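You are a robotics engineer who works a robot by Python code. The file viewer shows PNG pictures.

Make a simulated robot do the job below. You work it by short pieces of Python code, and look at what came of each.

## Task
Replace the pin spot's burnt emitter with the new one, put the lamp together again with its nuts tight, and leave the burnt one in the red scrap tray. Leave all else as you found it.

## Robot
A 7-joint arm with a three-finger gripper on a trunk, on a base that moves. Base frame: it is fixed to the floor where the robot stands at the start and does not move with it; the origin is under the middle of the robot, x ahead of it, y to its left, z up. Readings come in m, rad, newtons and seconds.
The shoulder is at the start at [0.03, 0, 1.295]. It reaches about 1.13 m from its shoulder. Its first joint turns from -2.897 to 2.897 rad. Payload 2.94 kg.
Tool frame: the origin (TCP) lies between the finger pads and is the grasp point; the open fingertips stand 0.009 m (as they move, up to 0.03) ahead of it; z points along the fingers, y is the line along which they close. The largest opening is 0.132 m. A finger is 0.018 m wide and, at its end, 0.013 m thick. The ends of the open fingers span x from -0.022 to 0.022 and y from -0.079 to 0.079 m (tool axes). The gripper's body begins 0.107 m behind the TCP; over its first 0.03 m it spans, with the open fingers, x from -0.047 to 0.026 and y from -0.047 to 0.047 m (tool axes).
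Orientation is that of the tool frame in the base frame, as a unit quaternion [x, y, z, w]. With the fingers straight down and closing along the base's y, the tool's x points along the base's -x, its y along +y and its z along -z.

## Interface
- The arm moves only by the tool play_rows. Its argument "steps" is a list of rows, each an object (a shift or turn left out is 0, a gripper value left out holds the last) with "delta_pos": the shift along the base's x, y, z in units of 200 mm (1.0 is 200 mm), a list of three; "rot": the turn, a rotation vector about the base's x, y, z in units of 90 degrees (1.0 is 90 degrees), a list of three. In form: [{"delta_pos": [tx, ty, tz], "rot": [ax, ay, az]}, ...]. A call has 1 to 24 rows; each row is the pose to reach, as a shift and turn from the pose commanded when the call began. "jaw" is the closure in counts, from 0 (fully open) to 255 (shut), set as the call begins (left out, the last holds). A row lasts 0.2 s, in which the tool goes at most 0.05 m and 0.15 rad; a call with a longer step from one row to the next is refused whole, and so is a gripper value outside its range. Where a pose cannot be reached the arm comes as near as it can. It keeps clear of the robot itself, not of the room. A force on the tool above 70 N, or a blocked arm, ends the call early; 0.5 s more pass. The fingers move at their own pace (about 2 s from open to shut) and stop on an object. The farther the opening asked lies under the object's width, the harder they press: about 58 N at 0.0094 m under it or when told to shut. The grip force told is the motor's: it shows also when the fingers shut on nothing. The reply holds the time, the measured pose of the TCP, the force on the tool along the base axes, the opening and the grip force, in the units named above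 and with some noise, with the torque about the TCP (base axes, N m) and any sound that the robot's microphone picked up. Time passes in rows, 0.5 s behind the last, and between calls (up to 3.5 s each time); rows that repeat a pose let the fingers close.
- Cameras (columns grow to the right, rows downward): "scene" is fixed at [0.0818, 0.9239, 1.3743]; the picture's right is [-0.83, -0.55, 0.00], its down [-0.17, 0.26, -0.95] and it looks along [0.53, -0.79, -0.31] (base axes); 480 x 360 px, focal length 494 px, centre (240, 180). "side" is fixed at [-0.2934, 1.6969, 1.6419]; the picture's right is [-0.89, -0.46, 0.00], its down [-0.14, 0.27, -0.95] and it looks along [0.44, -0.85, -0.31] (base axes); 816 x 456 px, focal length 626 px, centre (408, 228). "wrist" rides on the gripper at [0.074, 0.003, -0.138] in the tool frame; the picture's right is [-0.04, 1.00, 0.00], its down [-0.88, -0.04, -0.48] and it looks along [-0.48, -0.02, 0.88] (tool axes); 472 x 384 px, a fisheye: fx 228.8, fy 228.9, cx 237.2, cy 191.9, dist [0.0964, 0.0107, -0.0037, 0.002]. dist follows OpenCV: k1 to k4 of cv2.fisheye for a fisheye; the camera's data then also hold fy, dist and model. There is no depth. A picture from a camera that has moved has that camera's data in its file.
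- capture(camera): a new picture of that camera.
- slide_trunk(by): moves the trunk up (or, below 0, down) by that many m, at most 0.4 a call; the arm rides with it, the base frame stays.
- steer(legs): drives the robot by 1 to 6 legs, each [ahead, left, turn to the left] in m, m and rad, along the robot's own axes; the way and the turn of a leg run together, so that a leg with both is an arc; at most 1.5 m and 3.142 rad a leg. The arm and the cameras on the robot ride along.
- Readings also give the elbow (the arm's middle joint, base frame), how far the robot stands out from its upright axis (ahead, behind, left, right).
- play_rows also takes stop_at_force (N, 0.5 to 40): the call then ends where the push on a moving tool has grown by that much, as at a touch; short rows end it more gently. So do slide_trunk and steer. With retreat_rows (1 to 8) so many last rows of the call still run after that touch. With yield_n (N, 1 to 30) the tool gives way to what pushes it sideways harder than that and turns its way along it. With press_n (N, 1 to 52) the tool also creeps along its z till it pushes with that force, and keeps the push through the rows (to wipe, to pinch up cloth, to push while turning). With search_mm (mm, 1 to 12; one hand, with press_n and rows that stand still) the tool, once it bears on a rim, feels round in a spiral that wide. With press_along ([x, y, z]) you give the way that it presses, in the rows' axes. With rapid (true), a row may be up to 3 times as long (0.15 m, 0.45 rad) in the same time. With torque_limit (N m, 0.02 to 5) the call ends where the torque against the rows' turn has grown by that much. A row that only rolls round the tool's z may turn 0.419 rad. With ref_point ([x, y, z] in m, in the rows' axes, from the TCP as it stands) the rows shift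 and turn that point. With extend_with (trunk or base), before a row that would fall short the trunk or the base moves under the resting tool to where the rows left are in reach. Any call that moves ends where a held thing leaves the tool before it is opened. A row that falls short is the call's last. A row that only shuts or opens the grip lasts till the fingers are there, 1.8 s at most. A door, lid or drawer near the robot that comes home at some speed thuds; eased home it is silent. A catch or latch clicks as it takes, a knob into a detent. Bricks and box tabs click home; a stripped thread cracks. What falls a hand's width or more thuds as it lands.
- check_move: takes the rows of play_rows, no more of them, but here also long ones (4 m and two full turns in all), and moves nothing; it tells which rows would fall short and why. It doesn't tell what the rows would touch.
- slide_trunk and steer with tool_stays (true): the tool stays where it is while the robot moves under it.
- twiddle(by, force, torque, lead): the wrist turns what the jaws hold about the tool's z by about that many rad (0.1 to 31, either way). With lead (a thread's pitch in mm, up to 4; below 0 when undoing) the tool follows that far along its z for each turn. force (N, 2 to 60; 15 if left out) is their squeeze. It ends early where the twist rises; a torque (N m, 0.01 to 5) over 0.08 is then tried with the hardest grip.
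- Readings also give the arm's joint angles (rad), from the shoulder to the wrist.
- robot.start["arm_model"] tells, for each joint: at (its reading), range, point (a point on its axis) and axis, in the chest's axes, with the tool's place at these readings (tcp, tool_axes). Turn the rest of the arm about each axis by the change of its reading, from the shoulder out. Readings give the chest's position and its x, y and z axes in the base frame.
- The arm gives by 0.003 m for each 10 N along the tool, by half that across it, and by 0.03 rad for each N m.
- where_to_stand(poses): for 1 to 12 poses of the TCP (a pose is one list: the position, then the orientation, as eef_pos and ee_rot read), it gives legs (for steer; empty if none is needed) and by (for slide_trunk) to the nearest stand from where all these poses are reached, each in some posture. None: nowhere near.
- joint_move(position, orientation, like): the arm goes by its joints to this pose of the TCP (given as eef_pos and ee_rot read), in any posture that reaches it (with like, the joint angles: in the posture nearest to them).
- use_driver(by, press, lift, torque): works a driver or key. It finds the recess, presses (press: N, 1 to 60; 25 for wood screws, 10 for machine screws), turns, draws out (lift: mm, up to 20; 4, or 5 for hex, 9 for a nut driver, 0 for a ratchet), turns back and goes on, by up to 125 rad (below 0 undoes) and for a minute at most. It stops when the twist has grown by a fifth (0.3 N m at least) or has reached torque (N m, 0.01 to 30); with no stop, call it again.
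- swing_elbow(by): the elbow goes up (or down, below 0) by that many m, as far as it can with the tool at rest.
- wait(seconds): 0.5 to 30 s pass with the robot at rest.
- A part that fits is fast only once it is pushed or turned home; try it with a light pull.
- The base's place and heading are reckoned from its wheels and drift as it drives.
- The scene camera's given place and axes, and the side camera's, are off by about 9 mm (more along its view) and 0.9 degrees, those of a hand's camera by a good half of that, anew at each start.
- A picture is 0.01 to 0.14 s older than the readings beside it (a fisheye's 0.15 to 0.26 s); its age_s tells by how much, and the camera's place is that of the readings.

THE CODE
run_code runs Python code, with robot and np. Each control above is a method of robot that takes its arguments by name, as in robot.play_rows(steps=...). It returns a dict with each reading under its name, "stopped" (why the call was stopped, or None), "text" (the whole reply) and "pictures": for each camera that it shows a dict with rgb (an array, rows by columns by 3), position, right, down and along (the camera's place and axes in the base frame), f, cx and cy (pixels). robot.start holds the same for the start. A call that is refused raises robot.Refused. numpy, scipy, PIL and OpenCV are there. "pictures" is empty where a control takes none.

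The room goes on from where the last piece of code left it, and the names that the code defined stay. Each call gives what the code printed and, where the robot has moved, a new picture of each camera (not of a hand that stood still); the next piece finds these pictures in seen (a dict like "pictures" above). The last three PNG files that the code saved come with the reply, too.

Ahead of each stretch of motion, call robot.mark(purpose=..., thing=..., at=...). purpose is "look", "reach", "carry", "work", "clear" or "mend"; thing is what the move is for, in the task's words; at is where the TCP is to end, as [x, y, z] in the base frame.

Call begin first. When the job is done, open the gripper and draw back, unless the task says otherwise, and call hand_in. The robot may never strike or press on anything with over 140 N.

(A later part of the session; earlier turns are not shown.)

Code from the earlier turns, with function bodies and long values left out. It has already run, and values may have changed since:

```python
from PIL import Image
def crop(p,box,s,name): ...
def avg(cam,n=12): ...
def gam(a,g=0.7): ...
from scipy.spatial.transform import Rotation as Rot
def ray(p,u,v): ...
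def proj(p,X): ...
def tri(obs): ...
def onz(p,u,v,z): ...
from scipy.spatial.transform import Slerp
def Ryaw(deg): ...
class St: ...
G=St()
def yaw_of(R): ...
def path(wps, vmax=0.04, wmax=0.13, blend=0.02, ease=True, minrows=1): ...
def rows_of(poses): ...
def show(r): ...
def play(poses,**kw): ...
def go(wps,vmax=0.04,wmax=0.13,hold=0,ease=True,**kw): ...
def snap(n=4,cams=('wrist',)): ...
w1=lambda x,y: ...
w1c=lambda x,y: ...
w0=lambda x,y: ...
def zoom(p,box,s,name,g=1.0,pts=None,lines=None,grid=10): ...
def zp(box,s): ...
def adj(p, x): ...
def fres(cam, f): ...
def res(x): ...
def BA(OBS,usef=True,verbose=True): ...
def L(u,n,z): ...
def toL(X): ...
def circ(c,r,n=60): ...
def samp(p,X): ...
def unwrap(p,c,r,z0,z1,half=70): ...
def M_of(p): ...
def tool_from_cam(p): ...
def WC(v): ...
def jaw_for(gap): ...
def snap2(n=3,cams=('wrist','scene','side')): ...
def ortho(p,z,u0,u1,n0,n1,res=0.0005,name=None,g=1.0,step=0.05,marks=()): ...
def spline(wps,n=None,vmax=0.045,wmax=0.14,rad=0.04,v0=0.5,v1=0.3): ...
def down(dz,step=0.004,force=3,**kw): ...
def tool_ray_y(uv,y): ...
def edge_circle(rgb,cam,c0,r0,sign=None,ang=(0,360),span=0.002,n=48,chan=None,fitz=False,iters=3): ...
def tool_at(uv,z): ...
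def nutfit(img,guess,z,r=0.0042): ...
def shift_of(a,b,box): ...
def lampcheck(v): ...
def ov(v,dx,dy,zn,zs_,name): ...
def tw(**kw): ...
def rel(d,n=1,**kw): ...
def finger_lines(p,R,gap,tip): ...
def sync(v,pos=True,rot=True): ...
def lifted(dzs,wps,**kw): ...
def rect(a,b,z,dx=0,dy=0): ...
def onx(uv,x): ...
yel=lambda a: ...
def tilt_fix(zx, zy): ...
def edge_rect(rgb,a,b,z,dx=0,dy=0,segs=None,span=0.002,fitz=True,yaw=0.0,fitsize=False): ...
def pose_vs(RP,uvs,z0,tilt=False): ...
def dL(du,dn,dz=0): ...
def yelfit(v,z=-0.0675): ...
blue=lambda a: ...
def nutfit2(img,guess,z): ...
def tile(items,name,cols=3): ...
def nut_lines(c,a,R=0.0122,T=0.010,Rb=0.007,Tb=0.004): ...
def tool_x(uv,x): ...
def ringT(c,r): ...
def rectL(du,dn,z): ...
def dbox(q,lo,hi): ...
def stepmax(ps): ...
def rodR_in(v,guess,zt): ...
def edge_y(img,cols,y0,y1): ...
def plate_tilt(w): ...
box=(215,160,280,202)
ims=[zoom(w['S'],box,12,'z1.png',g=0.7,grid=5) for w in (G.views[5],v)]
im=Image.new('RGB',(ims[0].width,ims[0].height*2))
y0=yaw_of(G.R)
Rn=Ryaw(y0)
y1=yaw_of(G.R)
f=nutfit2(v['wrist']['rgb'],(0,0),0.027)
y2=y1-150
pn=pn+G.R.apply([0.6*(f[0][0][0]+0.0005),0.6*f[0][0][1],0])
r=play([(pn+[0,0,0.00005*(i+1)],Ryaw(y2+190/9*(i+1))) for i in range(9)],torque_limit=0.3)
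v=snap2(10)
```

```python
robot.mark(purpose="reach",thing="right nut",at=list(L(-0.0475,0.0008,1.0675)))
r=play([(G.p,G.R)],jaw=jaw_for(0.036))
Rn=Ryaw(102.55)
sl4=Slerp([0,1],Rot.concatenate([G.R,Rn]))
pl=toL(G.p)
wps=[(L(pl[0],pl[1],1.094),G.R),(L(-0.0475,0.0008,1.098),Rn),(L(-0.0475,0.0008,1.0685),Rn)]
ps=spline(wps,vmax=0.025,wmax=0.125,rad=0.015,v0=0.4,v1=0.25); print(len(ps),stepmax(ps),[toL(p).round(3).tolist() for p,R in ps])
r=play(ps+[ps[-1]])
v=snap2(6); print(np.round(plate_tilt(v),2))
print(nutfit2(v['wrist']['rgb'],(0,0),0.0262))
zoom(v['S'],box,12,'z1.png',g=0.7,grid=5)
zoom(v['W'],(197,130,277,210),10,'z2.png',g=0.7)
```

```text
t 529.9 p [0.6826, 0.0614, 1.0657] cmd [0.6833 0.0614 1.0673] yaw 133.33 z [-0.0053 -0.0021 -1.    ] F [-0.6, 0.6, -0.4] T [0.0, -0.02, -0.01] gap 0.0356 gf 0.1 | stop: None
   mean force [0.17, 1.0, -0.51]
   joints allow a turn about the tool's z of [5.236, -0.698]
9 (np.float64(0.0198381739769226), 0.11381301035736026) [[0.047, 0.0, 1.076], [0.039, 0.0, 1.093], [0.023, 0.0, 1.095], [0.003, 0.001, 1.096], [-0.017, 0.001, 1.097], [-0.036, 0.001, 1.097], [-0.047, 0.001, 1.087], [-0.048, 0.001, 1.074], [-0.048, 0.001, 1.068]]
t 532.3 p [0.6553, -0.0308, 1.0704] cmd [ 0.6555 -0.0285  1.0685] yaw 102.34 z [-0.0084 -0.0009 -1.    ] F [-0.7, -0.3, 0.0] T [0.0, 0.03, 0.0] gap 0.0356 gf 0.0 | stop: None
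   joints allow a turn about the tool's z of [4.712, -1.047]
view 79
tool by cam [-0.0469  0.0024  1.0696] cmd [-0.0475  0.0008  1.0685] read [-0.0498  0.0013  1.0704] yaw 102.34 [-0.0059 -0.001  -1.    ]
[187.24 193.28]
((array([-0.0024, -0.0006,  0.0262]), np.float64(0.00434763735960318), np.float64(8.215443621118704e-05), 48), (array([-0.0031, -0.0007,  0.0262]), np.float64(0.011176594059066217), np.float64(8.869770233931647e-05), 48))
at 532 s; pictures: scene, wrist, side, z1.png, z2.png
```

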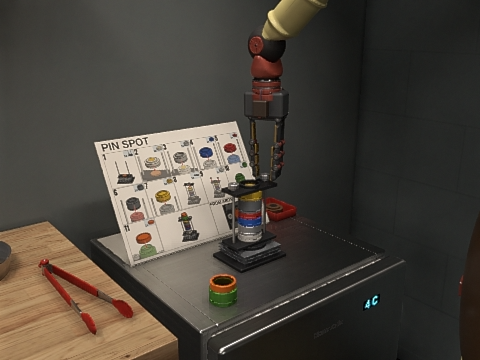

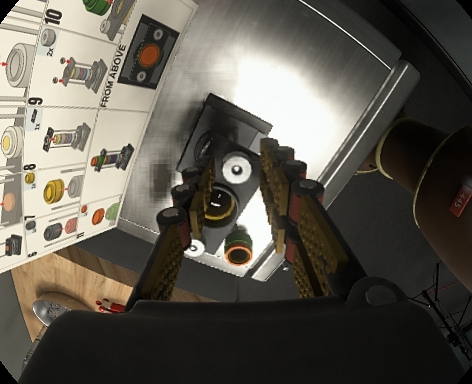

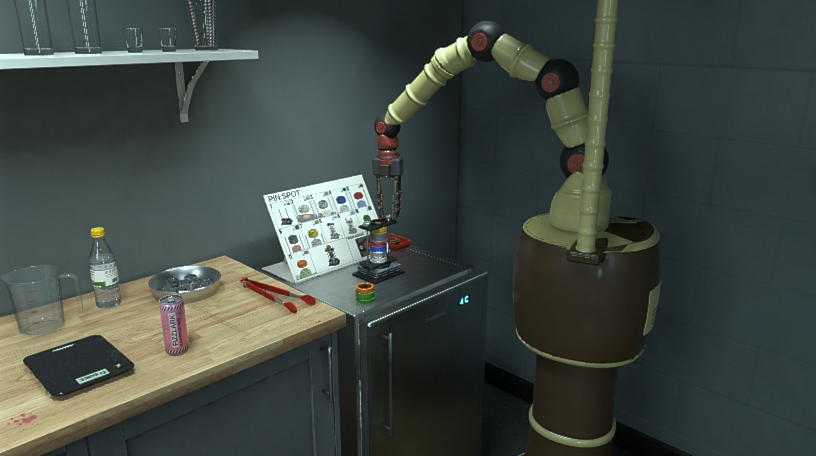

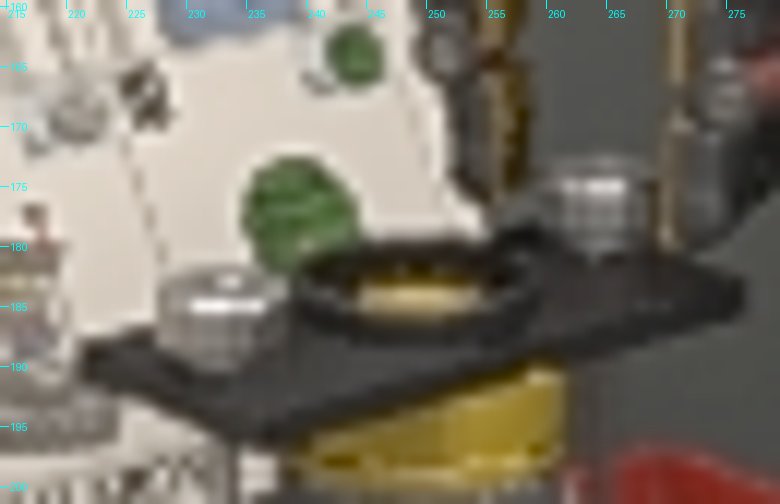

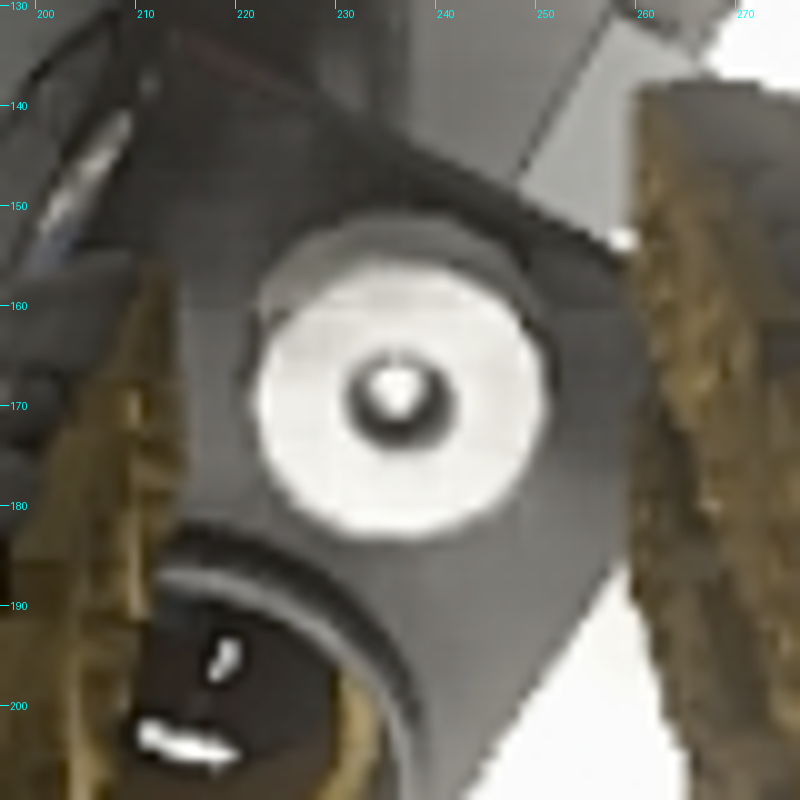

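```python
pn=G.p+G.R.apply([-0.0018,-0.0004,0.0006])
r=play([(pn,G.R)]*2)
v=snap2(4,cams=('wrist',)); f=nutfit2(v['wrist']['rgb'],(0,0),0.0255); print(f)
ok=np.hypot(f[0][0][0]+0.0003,f[0][0][1])<0.001
if ok:
    robot.mark(purpose="work",thing="right nut",at=list(G.p-[0,0,0.002]))
    r=tw(by=15.7,force=15,lead=0.5)
    print(r['text'])
    v=snap2(6); print(np.round(plate_tilt(v),2))
    print(nutfit2(v['wrist']['rgb'],(0,0),0.0265))
    zoom(v['S'],box,12,'z1.png',g=0.7,grid=5)
zoom(v['W'],(197,130,277,210),10,'z2.png',g=0.7)
```

```text
t 532.8 p [0.6564, -0.0275, 1.069] cmd [ 0.6555 -0.0266  1.0679] yaw 102.34 z [-0.0084 -0.0009 -1.    ] F [-0.2, 0.3, 0.0] T [0.02, 0.01, 0.02] gap 0.0356 gf 0.4 | stop: None
   joints allow a turn about the tool's z of [4.712, -1.047]
view 80
tool by cam [-0.0448  0.0027  1.0681] cmd [-0.0457  0.0002  1.0679] read [-0.0463  0.0013  1.069 ] yaw 102.44 [-0.0045  0.0004 -1.    ]
((array([-0.0022, -0.0001,  0.0255]), np.float64(0.004334846182646338), np.float64(8.314496782614502e-05), 48), (array([-0.0027, -0.0002,  0.0255]), np.float64(0.01110508876320211), np.float64(7.758675669501235e-05), 48))
at 533 s; pictures: scene, wrist, side, z2.png
```

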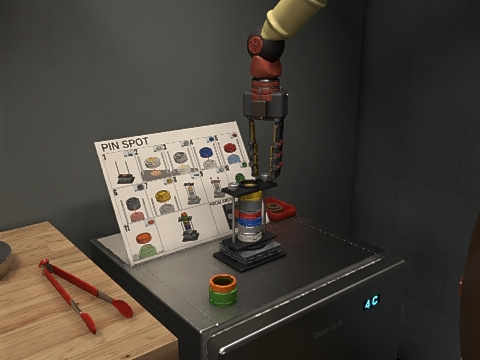

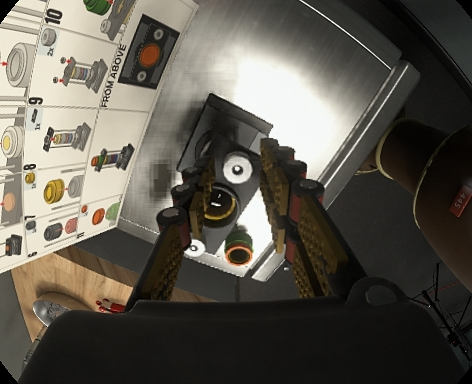

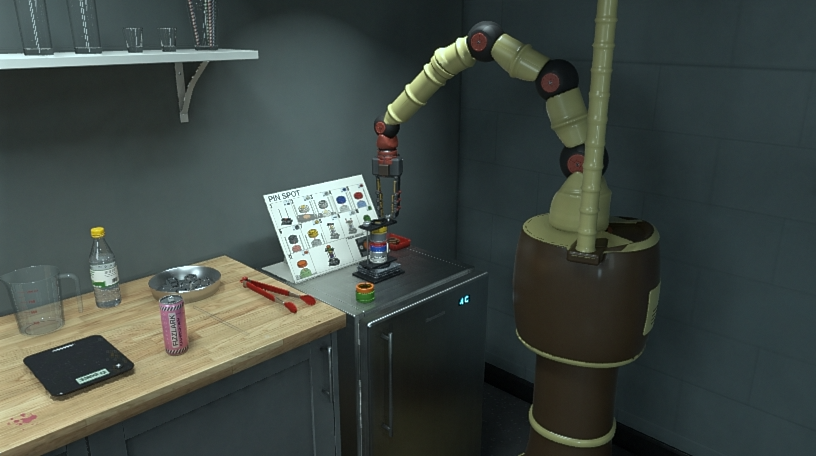

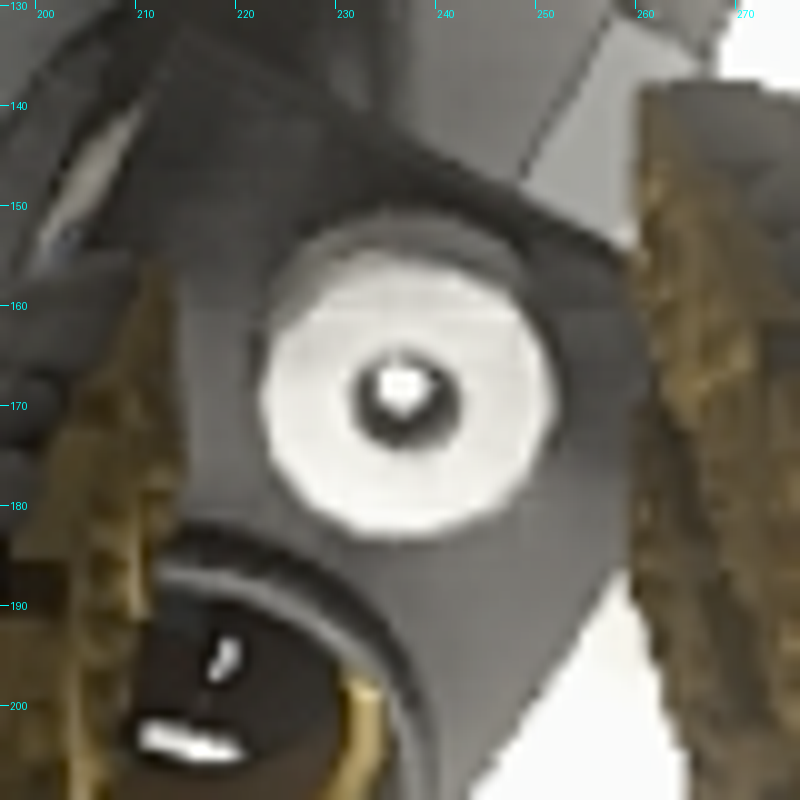

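```python
pn=G.p+G.R.apply([-0.0013,0,0.0002])
r=play([(pn,G.R)]*2)
v=snap2(4,cams=('wrist',)); f=nutfit2(v['wrist']['rgb'],(0,0),0.0255); print(f)
ok=np.hypot(f[0][0][0]+0.0003,f[0][0][1])<0.0011
if ok:
    robot.mark(purpose="work",thing="right nut",at=list(G.p-[0,0,0.002]))
    r=tw(by=15.7,force=15,lead=0.5)
    print(r['text'])
    v=snap2(6); print(np.round(plate_tilt(v),2))
    print(nutfit2(v['wrist']['rgb'],(0,0),0.0265))
    zoom(v['S'],box,12,'z1.png',g=0.7,grid=5)
zoom(v['W'],(197,130,277,210),10,'z2.png',g=0.7)
```

```text
t 533.3 p [0.6544, -0.0266, 1.0693] cmd [ 0.6553 -0.0254  1.0677] yaw 102.34 z [-0.0084 -0.0009 -1.    ] F [0.4, 0.6, 0.2] T [-0.01, 0.01, -0.04] gap 0.0356 gf 0.4 | stop: None
   joints allow a turn about the tool's z of [4.712, -1.047]
view 81
tool by cam [-0.0439  0.0017  1.0683] cmd [-0.0446 -0.0004  1.0677] read [-0.0461 -0.0009  1.0693] yaw 102.37 [-0.0053 -0.0005 -1.    ]
((array([-0.0007,  0.0011,  0.0255]), np.float64(0.004349169458684371), np.float64(0.00015047420596714335), 48), (array([-0.001 ,  0.0008,  0.0255]), np.float64(0.011207307014592683), np.float64(0.00012829338013676823), 48))
at 533 s; pictures: scene, wrist, side, z2.png
```

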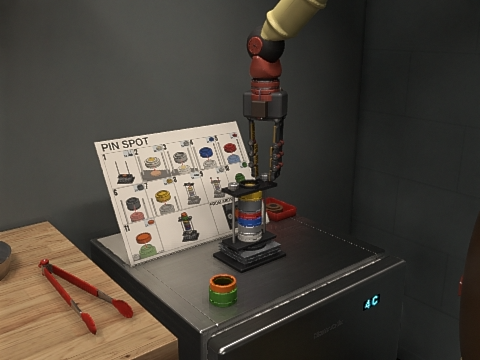

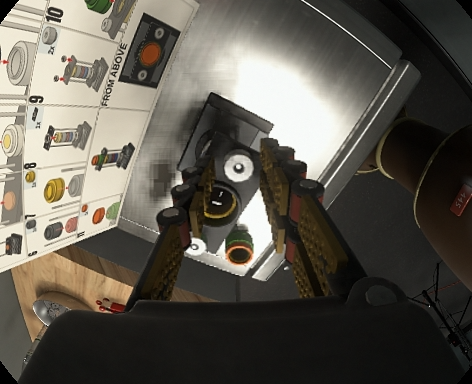

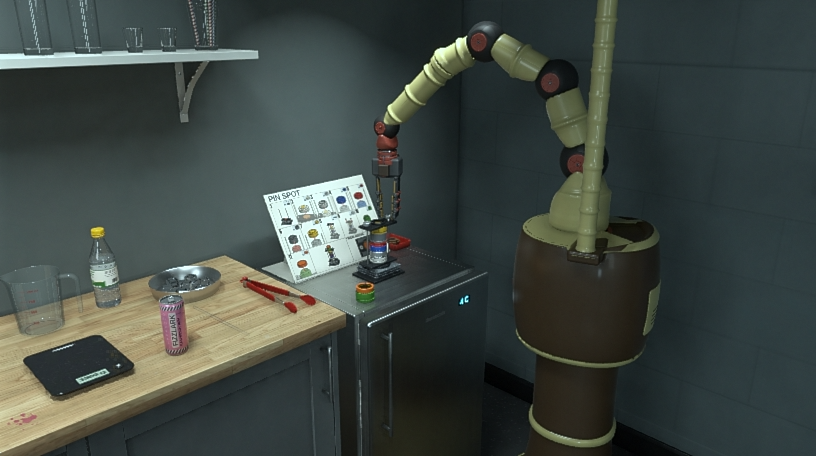

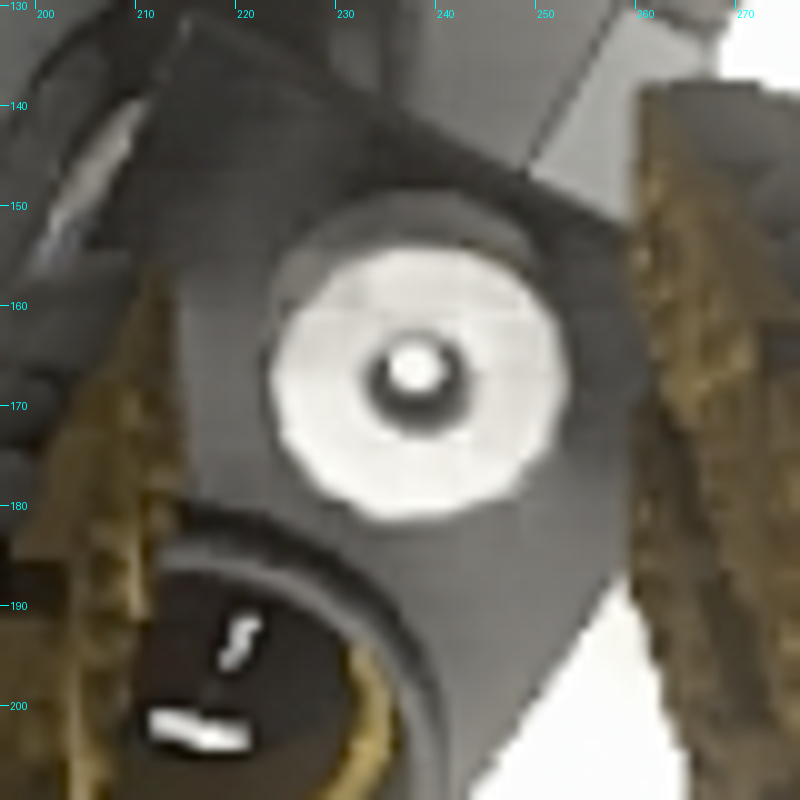

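```python
robot.mark(purpose="work",thing="right nut",at=list(G.p-[0,0,0.002]))
r=play([(G.p+G.R.apply([0,0.0006,0]),G.R)],jaw=jaw_for(0.030))
r=tw(by=15.7,force=15,lead=0.6)
print(r['text'])
v=snap2(6); print(np.round(plate_tilt(v),2))
print(nutfit2(v['wrist']['rgb'],(0,0),0.0265))
zoom(v['S'],box,12,'z1.png',g=0.7,grid=5)
zoom(v['W'],(197,130,277,210),10,'z2.png',g=0.7)
```

```text
t 534.5 p [0.6532, -0.028, 1.0688] cmd [ 0.6547 -0.0255  1.0677] yaw 102.34 z [-0.0081 -0.0037 -1.    ] F [1.0, -0.4, 0.7] T [0.03, 0.03, -0.03] gap 0.0293 gf 0.1 | stop: None
   joints allow a turn about the tool's z of [4.712, -1.047]
t 589.0 p [0.6537, -0.03, 1.0672] cmd [ 0.6537 -0.03    1.0672] yaw -77.66 z [-0.0134  0.0057 -0.9999] F [-0.3, 0.3, -0.4] T [0.02, -0.01, -0.01] gap 0.0546 gf 0.0 | stop: None
   mean force [-0.12, 0.16, -0.23]
   fingers rolled 15.708
   strokes 6
time: 589.0
eef_pos: [0.6537, -0.03, 1.0672]
ee_rot: [0.627, 0.779, -0.002, -0.007]
ft_force: [-0.3, 0.3, -0.4]
mean force: [-0.12, 0.16, -0.23]
wrist_torque: [0.02, -0.01, -0.01]
finger_gap: 0.0546
gripper_force: 0.0
joint angles: [0.052, 0.414, 0.531, 1.396, 0.009, 0.808, 1.297]
elbow: [0.3276, -0.0141, 1.5979]
trunk travel left (down, up): [-0.358, 0.182]
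robot x, y, heading: [0.0002, 0.0017, 0.001]
stands out: [0.711, 0.27, 0.272, 0.27]
chest position: [0.0075, 0.001, 1.2939]
chest axes: [[1.0, 0.0, -0.0055], [0.0, 1.0, -0.0007], [0.0055, 0.0007, 1.0]]
fingers rolled: 15.708
strokes: 6
view 82
tool by cam [-0.0481 -0.0006  1.0664] cmd [-0.0495 -0.0005  1.0672] read [-0.0495 -0.0005  1.0672] yaw -77.52 [-0.0148  0.005  -0.9999]
[187.18 193.38]
((array([-0.0007,  0.0009,  0.0265]), np.float64(0.0041181739472350995), np.float64(7.191213998536134e-05), 48), (array([-0.0009,  0.001 ,  0.0265]), np.float64(0.011424036357896426), np.float64(0.00010665319909037001), 48))
at 589 s; pictures: scene, wrist, side, z1.png, z2.png
```

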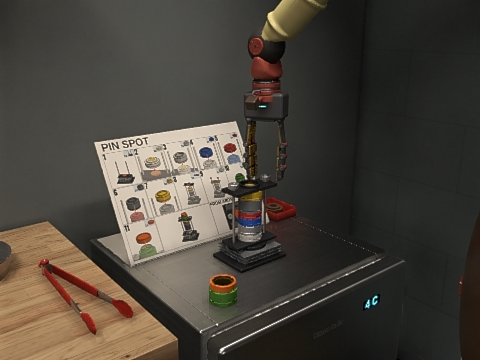

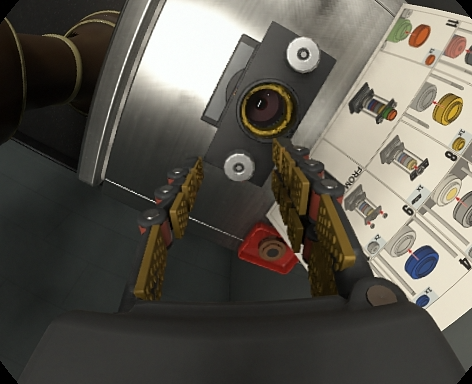

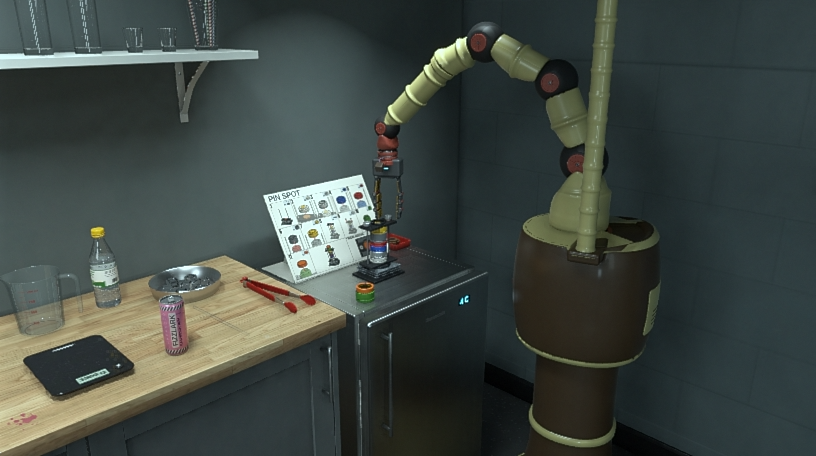

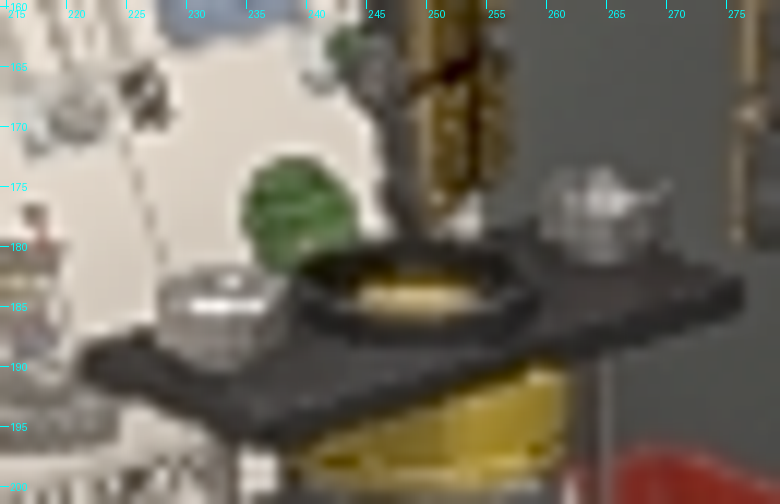

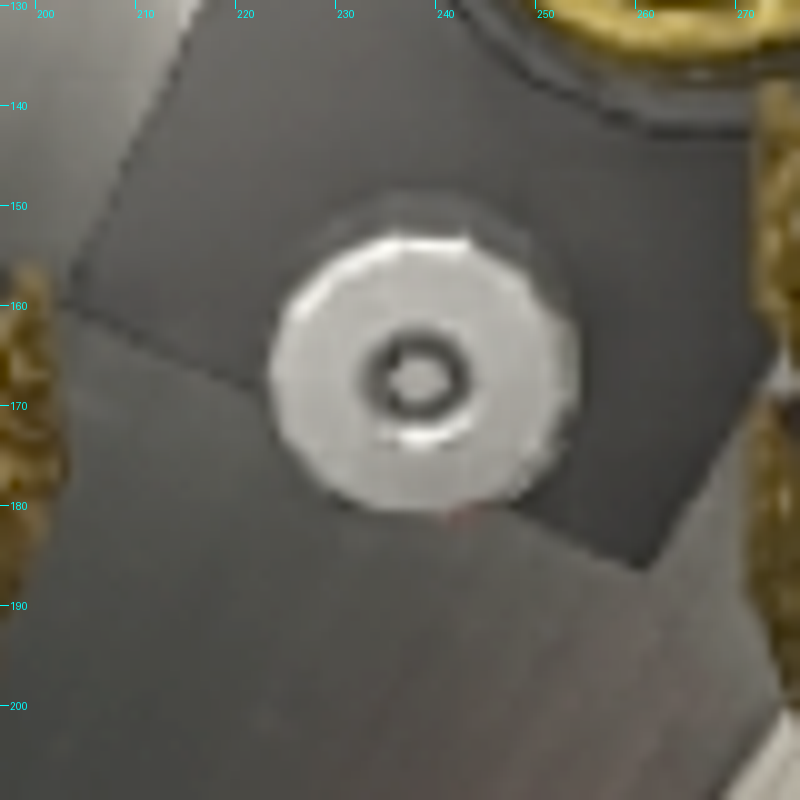

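```python
sync(v)
Rn=Ryaw(yaw_of(G.R))
pn=G.p+Rn.apply([-0.0002,0.0005,0]); pn[2]=1.0662
r=play([(pn,Rn)],jaw=jaw_for(0.032))
v=snap2(4,cams=('wrist',)); f=nutfit2(v['wrist']['rgb'],(0,0),0.0265); print(f)
if np.hypot(f[0][0][0]+0.0003,f[0][0][1])<0.0014:
    r=tw(by=9.0,force=20,lead=0.6)
    print(r['text'])
    v=snap2(8); print(np.round(plate_tilt(v),2))
    print(nutfit2(v['wrist']['rgb'],(0,0),0.027))
    zoom(v['S'],box,12,'z1.png',g=0.7,grid=5)
zoom(v['W'],(197,130,277,210),10,'z2.png',g=0.7)
```

```text
t 590.1 p [0.6557, -0.0292, 1.0661] cmd [ 0.6544 -0.0294  1.0662] yaw -77.66 z [-0.0003  0.0028 -1.    ] F [0.1, -0.4, 1.2] T [0.04, -0.03, 0.02] gap 0.0319 gf 0.1 | stop: None
   joints allow a turn about the tool's z of [1.571, -4.189]
view 83
tool by cam [-0.0464  0.0004  1.0665] cmd [-0.0487 -0.      1.0662] read [-0.0481  0.0012  1.0661] yaw -77.56 [-0.0021  0.0026 -1.    ]
((array([-0.0013, -0.0009,  0.0265]), np.float64(0.004137458068965476), np.float64(9.712092692281065e-05), 48), (array([-0.0015, -0.0007,  0.0265]), np.float64(0.011394327989014692), np.float64(9.081282867314833e-05), 48))
t 626.0 p [0.6552, -0.0291, 1.0658] cmd [ 0.6552 -0.0291  1.0658] yaw -52.72 z [-0.017   0.0017 -0.9999] F [0.4, 0.1, -0.1] T [0.02, -0.02, 0.0] gap 0.0348 gf 0.1 | stop: None
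   mean force [-0.25, 0.08, -0.14]
   fingers rolled 9.006
   strokes 4
time: 626.0
eef_pos: [0.6552, -0.0291, 1.0658]
ee_rot: [0.444, 0.896, -0.003, -0.008]
ft_force: [0.4, 0.1, -0.1]
mean force: [-0.25, 0.08, -0.14]
wrist_torque: [0.02, -0.02, 0.0]
finger_gap: 0.0348
gripper_force: 0.1
joint angles: [0.049, 0.419, 0.531, 1.391, 0.003, 0.813, 0.869]
elbow: [0.3272, -0.0139, 1.5962]
trunk travel left (down, up): [-0.358, 0.182]
robot x, y, heading: [0.0002, 0.0017, 0.001]
stands out: [0.713, 0.27, 0.272, 0.27]
chest position: [0.0074, 0.001, 1.2939]
chest axes: [[1.0, 0.0, -0.0054], [0.0, 1.0, -0.0007], [0.0054, 0.0007, 1.0]]
fingers rolled: 9.006
strokes: 4
view 84
tool by cam [-0.047   0.0001  1.0663] cmd [-0.0482  0.0007  1.0658] read [-0.0482  0.0007  1.0658] yaw -52.65 [-0.0173  0.001  -0.9999]
[187.85 193.2 ]
((array([-0.0013,  0.0003,  0.027 ]), np.float64(0.004125259953842648), np.float64(6.610292020626293e-05), 48), (array([-0.0023,  0.0014,  0.027 ]), np.float64(0.011514464399307336), np.float64(0.0003064799666806419), 48))
at 626 s; pictures: scene, wrist, side, z1.png, z2.png
```

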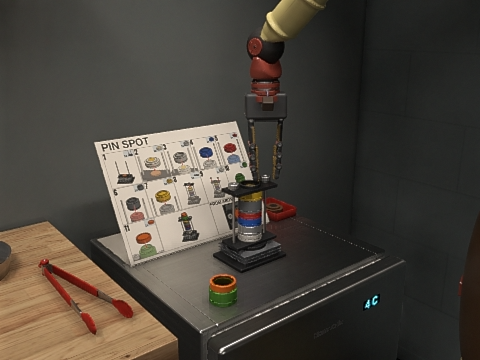

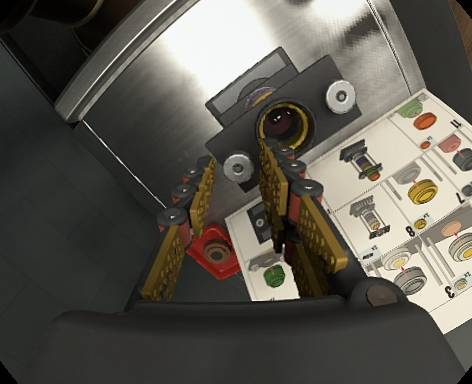

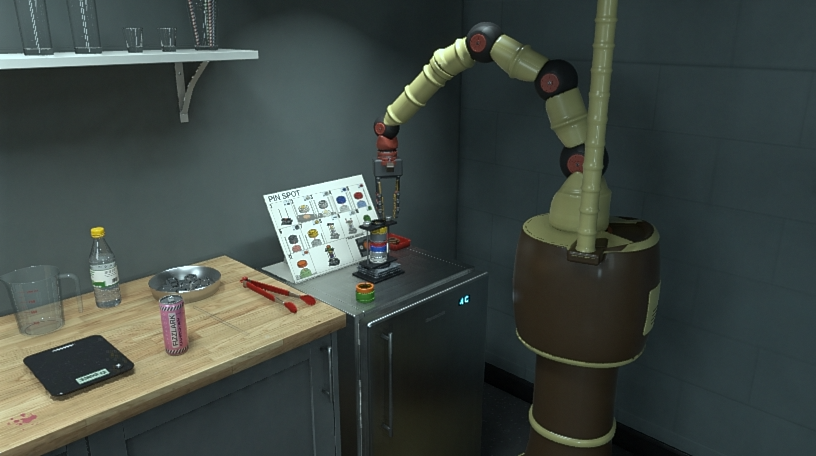

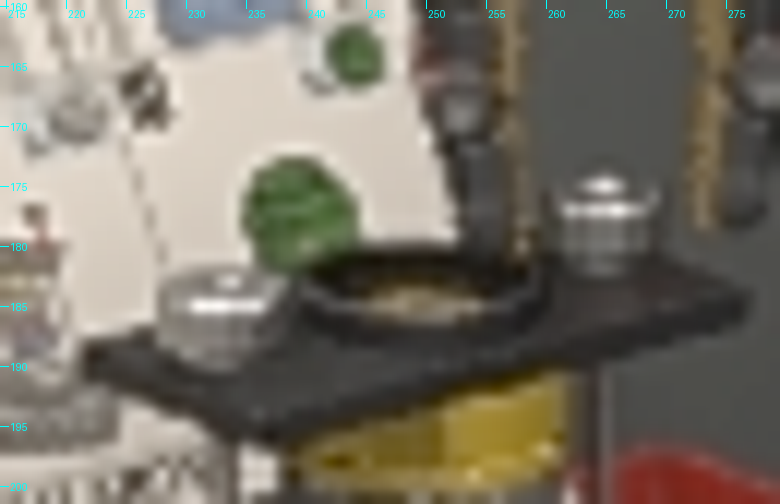

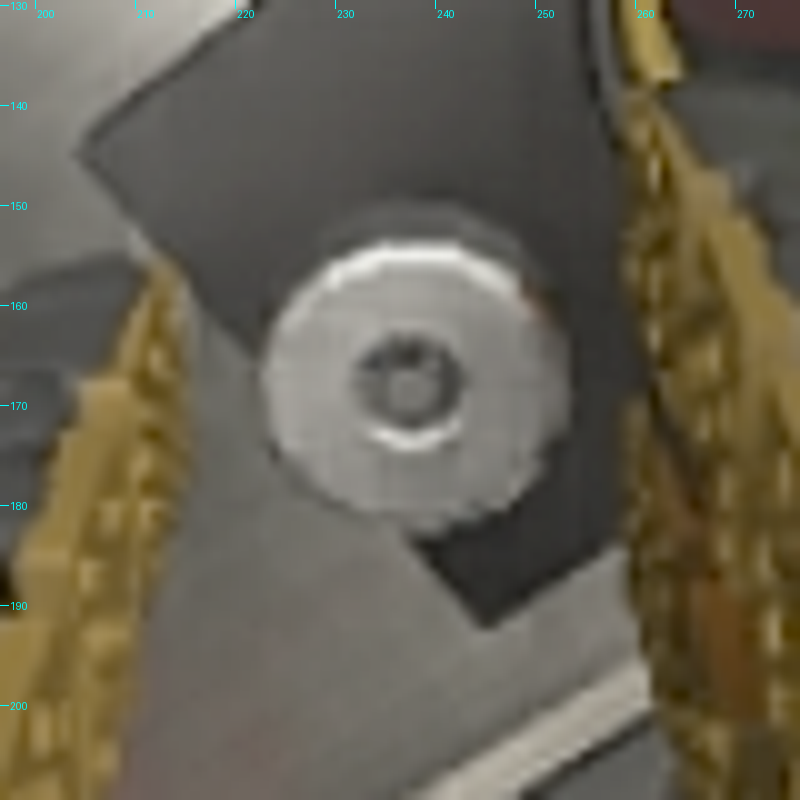

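```python
print(lampcheck(v))
sync(v)
y0=yaw_of(G.R); Rn=Ryaw(y0)
pn=G.p+Rn.apply([-0.0004,0.0,0]); pn[2]=1.0655
r=play([(pn,Rn)],jaw=jaw_for(0.030))
v=snap2(4,cams=('wrist',)); f=nutfit2(v['wrist']['rgb'],(0,0),0.0268); print(f)
pn=pn+Rn.apply([0.5*(f[0][0][0]+0.0005),0.5*f[0][0][1],0])
r=play([(pn,Rn)],jaw=jaw_for(0.015))
r=play([(pn,Ryaw(y0-4*(i+1))) for i in range(7)]+[(pn,Ryaw(y0-28))]*2,torque_limit=0.32)
print(r['text'])
v=snap2(8); print(np.round(plate_tilt(v),2)); print(lampcheck(v))
zoom(v['S'],box,12,'z1.png',g=0.7,grid=5)
zoom(v['W'],(197,130,277,210),10,'z2.png',g=0.7)
```

```text
base corner shift px (array([0.18, 0.14]), 0.994)
base corner shift px (array([0.27, 0.05]), 0.988)
base corner shift px (array([-0.28,  0.05]), 0.887)
None
t 626.9 p [0.6527, -0.0291, 1.0656] cmd [ 0.6554 -0.0288  1.0655] yaw -52.62 z [ 0.  0. -1.] F [-0.9, -0.6, 1.6] T [-0.01, 0.0, 0.05] gap 0.0298 gf 0.1 | stop: None
   joints allow a turn about the tool's z of [2.094, -3.84]
view 85
tool by cam [-0.0467 -0.0002  1.0645] cmd [-0.0478  0.0007  1.0655] read [-0.049  -0.0017  1.0656] yaw -52.71 [ 0.0009 -0.0021 -1.    ]
((array([-0.0018,  0.0015,  0.0268]), np.float64(0.004271143752707398), np.float64(0.0001829468785134506), 48), (array([-0.0026,  0.0023,  0.0268]), np.float64(0.011320050567399265), np.float64(0.0002915943600609386), 48))
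t 627.7 p [0.6544, -0.031, 1.065] cmd [ 0.6563 -0.0289  1.0655] yaw -53.08 z [ 0.0036  0.0027 -1.    ] F [-0.2, 0.4, 1.1] T [0.0, 0.0, -0.01] gap 0.0238 gf 14.6 | stop: None
   joints allow a turn about the tool's z of [2.094, -3.84]
t 630.4 p [0.6539, -0.0308, 1.0649] cmd [ 0.6563 -0.0289  1.0655] yaw -80.51 z [-0.0013 -0.0015 -1.    ] F [-0.9, -0.2, -0.1] T [0.04, 0.03, 0.08] gap 0.0231 gf 42.8 | stop: None
   mean force [-2.07, -0.02, -0.13]
   joints allow a turn about the tool's z of [1.571, -4.363]
time: 630.4
eef_pos: [0.6539, -0.0308, 1.0649]
ee_rot: [0.646, 0.763, -0.001, 0.0]
ft_force: [-0.9, -0.2, -0.1]
mean force: [-2.07, -0.02, -0.13]
wrist_torque: [0.04, 0.03, 0.08]
finger_gap: 0.0231
gripper_force: 42.8
joint angles: [0.049, 0.408, 0.538, 1.401, -0.002, 0.791, 1.358]
elbow: [0.3251, -0.0136, 1.5983]
joints allow a turn about the tool's z of: [1.571, -4.363]
trunk travel left (down, up): [-0.358, 0.182]
robot x, y, heading: [0.0002, 0.0017, 0.001]
stands out: [0.708, 0.27, 0.272, 0.27]
chest position: [0.0071, 0.0009, 1.2939]
chest axes: [[1.0, 0.0, -0.0052], [0.0, 1.0, -0.0006], [0.0052, 0.0006, 1.0]]
view 86
tool by cam [-0.0491  0.0005  1.0641] cmd [-0.0476  0.0017  1.0655] read [-0.0502 -0.0001  1.0649] yaw -80.59 [-0.0015 -0.0042 -1.    ]
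[187.84 193.19]
base corner shift px (array([0.16, 0.15]), 0.995)
base corner shift px (array([0.26, 0.04]), 0.989)
base corner shift px (array([-0.16,  0.03]), 0.894)
None
at 630 s; pictures: scene, wrist, side, z1.png, z2.png
```

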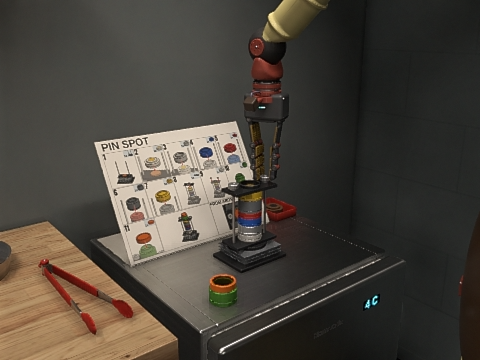

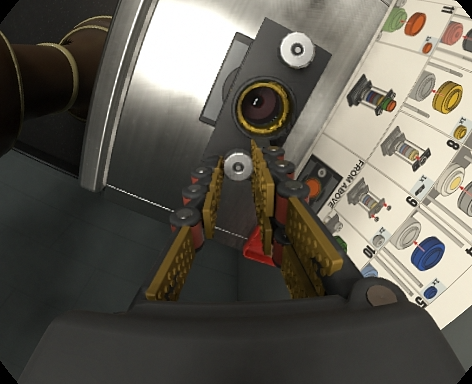

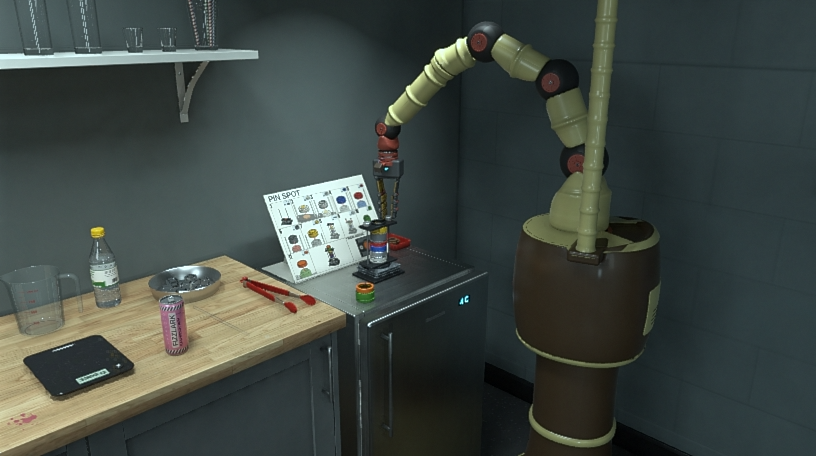

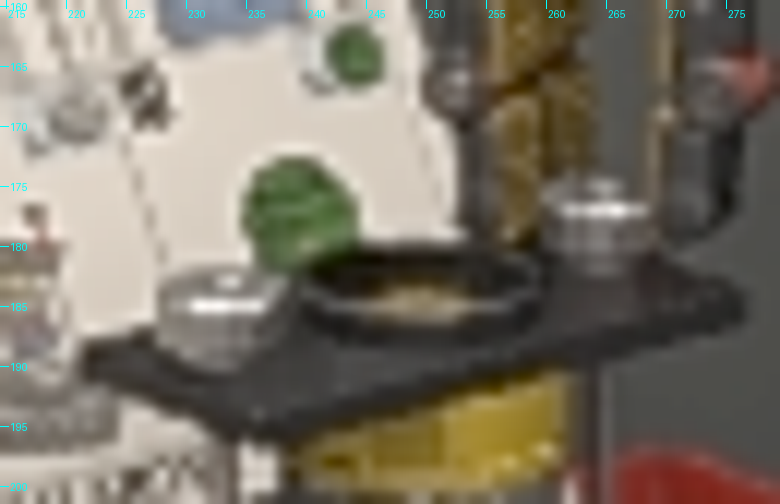

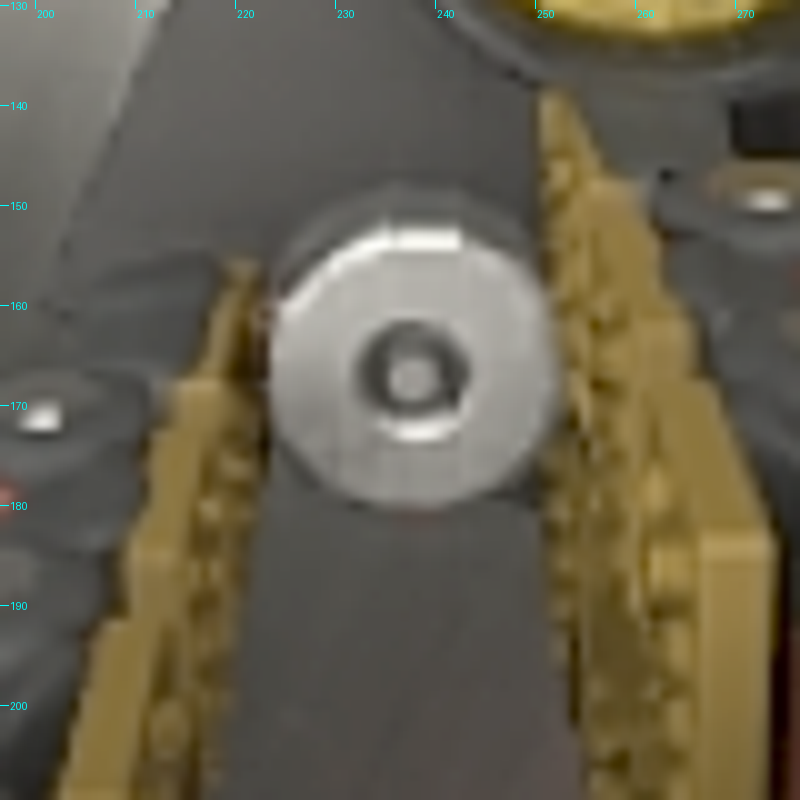

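```python
y1=yaw_of(G.R); pn=G.p.copy()
r=play([(pn,Ryaw(y1-6*(i+1))) for i in range(10)]+[(pn,Ryaw(y1-60))]*2,torque_limit=0.25)
print(r['text'])
v=snap2(8); print(np.round(plate_tilt(v),2)); lampcheck(v)
zoom(v['S'],box,12,'z1.png',g=0.7,grid=5)
zoom(v['W'],(197,130,277,210),10,'z2.png',g=0.7)
```

```text
t 633.3 p [0.6533, -0.0296, 1.0645] cmd [ 0.6563 -0.0289  1.0655] yaw -140.85 z [-0.0088 -0.0052 -0.9999] F [-5.1, 0.2, 0.8] T [-0.08, 0.1, 0.11] gap 0.0231 gf 42.9 | stop: None
   mean force [-6.31, 0.15, -0.04]
   joints allow a turn about the tool's z of [0.524, -5.411]
time: 633.3
eef_pos: [0.6533, -0.0296, 1.0645]
ee_rot: [0.942, 0.335, -0.005, 0.001]
ft_force: [-5.1, 0.2, 0.8]
mean force: [-6.31, 0.15, -0.04]
wrist_torque: [-0.08, 0.1, 0.11]
finger_gap: 0.0231
gripper_force: 42.9
joint angles: [0.047, 0.417, 0.534, 1.391, -0.005, 0.805, 2.416]
elbow: [0.3265, -0.0132, 1.5968]
joints allow a turn about the tool's z of: [0.524, -5.411]
trunk travel left (down, up): [-0.358, 0.182]
robot x, y, heading: [0.0002, 0.0017, 0.001]
stands out: [0.739, 0.27, 0.272, 0.27]
chest position: [0.0059, 0.0007, 1.2932]
chest axes: [[1.0, 0.0, -0.0044], [0.0, 1.0, -0.0007], [0.0044, 0.0007, 1.0]]
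view 87
tool by cam [-0.0464  0.0014  1.0643] cmd [-0.0476  0.0017  1.0655] read [-0.0492 -0.001   1.0645] yaw -140.77 [-0.0112 -0.0042 -0.9999]
[185.89 193.1 ]
base corner shift px (array([0.17, 0.13]), 0.995)
base corner shift px (array([0.2 , 0.01]), 0.988)
base corner shift px (array([ 0.11, -0.09]), 0.858)
at 633 s; pictures: scene, wrist, side, z1.png, z2.png
```

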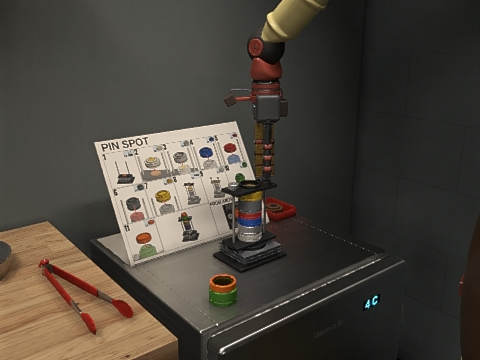

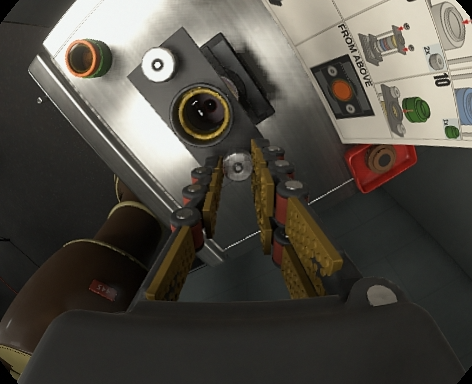

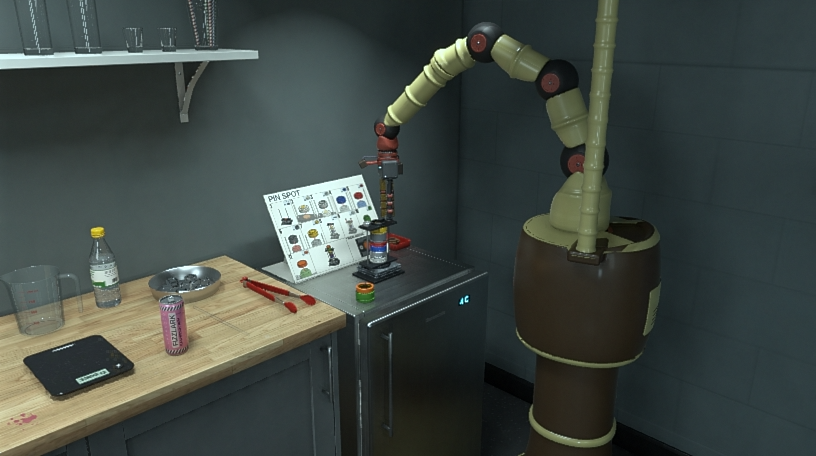

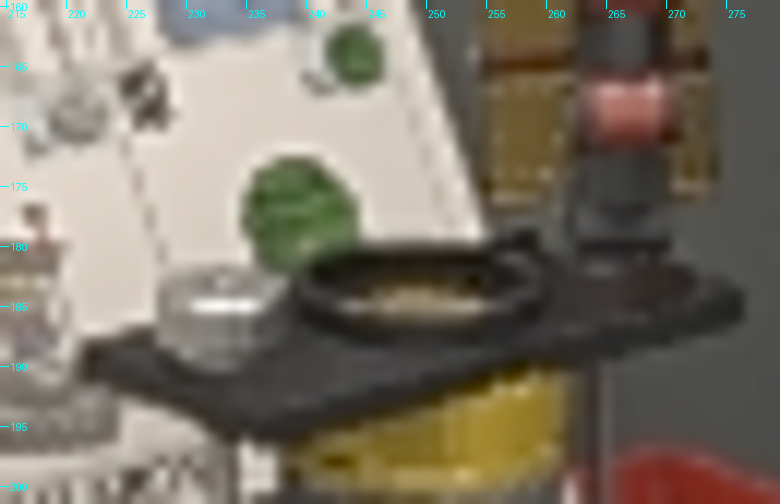

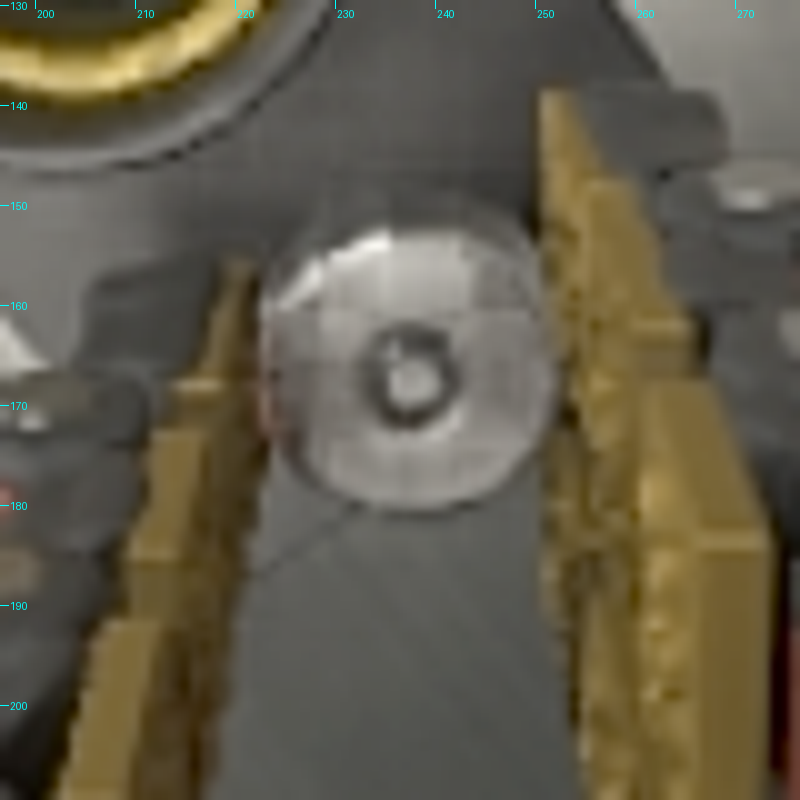

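```python
def plate_tilt(w):
    img=w['S']['rgb']
    R_=np.array([edge_y(img,[x],int(round(187.0-0.33*(x-271.5)))-1,194)[0] for x in range(268,276)]); Lf=edge_y(img,range(223,231),187,198)
    return R_.mean(),Lf.mean()
for i in (5,63,73,84,86,87): print(i,np.round(plate_tilt(G.views[i]),2))
y1=yaw_of(G.R); pn=G.p+[-0.0012,0,0.0004]
r=play([(pn,G.R)],jaw=jaw_for(0.033))
r=play([(pn,Ryaw(y1+22.5*(i+1))) for i in range(8)]+[(pn,Ryaw(y1+180))])
v=snap2(4,cams=('wrist',)); f=nutfit2(v['wrist']['rgb'],(0,0),0.0268); print(f)
y2=y1+180
pn=pn+G.R.apply([0.6*(f[0][0][0]+0.0005),0.6*f[0][0][1],0])
r=play([(pn,G.R)],jaw=jaw_for(0.015))
r=play([(pn,Ryaw(y2-5*(i+1))) for i in range(8)]+[(pn,Ryaw(y2-40))],torque_limit=0.32)
print(r['text'])
v=snap2(8); print(np.round(plate_tilt(v),2)); lampcheck(v)
zoom(v['S'],box,12,'z1.png',g=0.7,grid=5)
zoom(v['W'],(197,130,277,210),10,'z2.png',g=0.7)
```

```text
5 [187.79 193.2 ]
63 [187.67 193.06]
73 [187.66 193.08]
84 [187.85 193.2 ]
86 [187.85 193.19]
87 [187.83 193.1 ]
t 634.3 p [0.654, -0.028, 1.0656] cmd [ 0.6551 -0.0289  1.0659] yaw -140.99 z [ 0.0027 -0.0075 -1.    ] F [0.7, 0.6, -0.1] T [0.04, 0.0, -0.02] gap 0.0325 gf 0.0 | stop: None
   joints allow a turn about the tool's z of [0.524, -5.411]
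t 636.5 p [0.6533, -0.0289, 1.0662] cmd [ 0.6551 -0.0289  1.0659] yaw 39.26 z [-0.0007  0.0019 -1.    ] F [-0.7, -0.1, 0.3] T [0.03, -0.01, 0.04] gap 0.0325 gf 0.0 | stop: None
   joints allow a turn about the tool's z of [3.665, -2.269]
view 88
tool by cam [-0.0472 -0.001   1.0659] cmd [-0.048   0.0005  1.0659] read [-0.0486 -0.0012  1.0662] yaw 39.48 [ 0.0008  0.0052 -1.    ]
((array([-0.0014, -0.0003,  0.0268]), np.float64(0.004178690602633546), np.float64(0.00011403204944253863), 48), (array([-0.0015, -0.0008,  0.0268]), np.float64(0.012101449152317234), np.float64(0.00017346510836203317), 48))
t 637.6 p [0.6553, -0.0294, 1.066] cmd [ 0.6556 -0.0286  1.0659] yaw 38.79 z [-0.0013  0.0038 -1.    ] F [2.9, -1.7, 0.2] T [-0.02, -0.04, -0.03] gap 0.0231 gf 35.9 | stop: None
   joints allow a turn about the tool's z of [3.665, -2.269]
t 640.5 p [0.6556, -0.0296, 1.0665] cmd [ 0.6556 -0.0286  1.0659] yaw -0.69 z [ 0.002 -0.    -1.   ] F [0.1, -2.4, 1.3] T [0.04, -0.04, 0.12] gap 0.0231 gf 47.1 | stop: None
   joints allow a turn about the tool's z of [2.967, -2.967]
time: 640.5
eef_pos: [0.6556, -0.0296, 1.0665]
ee_rot: [0.006, 1.0, 0.0, 0.001]
ft_force: [0.1, -2.4, 1.3]
wrist_torque: [0.04, -0.04, 0.12]
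finger_gap: 0.0231
gripper_force: 47.1
joint angles: [0.047, 0.407, 0.538, 1.401, 0.0, 0.787, -0.037]
elbow: [0.3237, -0.0111, 1.5992]
joints allow a turn about the tool's z of: [2.967, -2.967]
trunk travel left (down, up): [-0.358, 0.182]
robot x, y, heading: [0.0002, 0.0017, 0.001]
stands out: [0.708, 0.27, 0.271, 0.27]
chest position: [0.0067, -0.0007, 1.2936]
chest axes: [[1.0, -0.0001, -0.0053], [0.0001, 1.0, -0.0002], [0.0053, 0.0002, 1.0]]
view 89
tool by cam [-0.0474  0.0022  1.0661] cmd [-0.0476  0.0009  1.0659] read [-0.0486  0.0012  1.0665] yaw -0.56 [ 0.005  -0.0028 -1.    ]
[187.85 193.14]
base corner shift px (array([0.17, 0.12]), 0.995)
base corner shift px (array([0.26, 0.07]), 0.988)
base corner shift px (array([-0.35,  0.11]), 0.849)
at 640 s; pictures: scene, wrist, side, z1.png, z2.png
```

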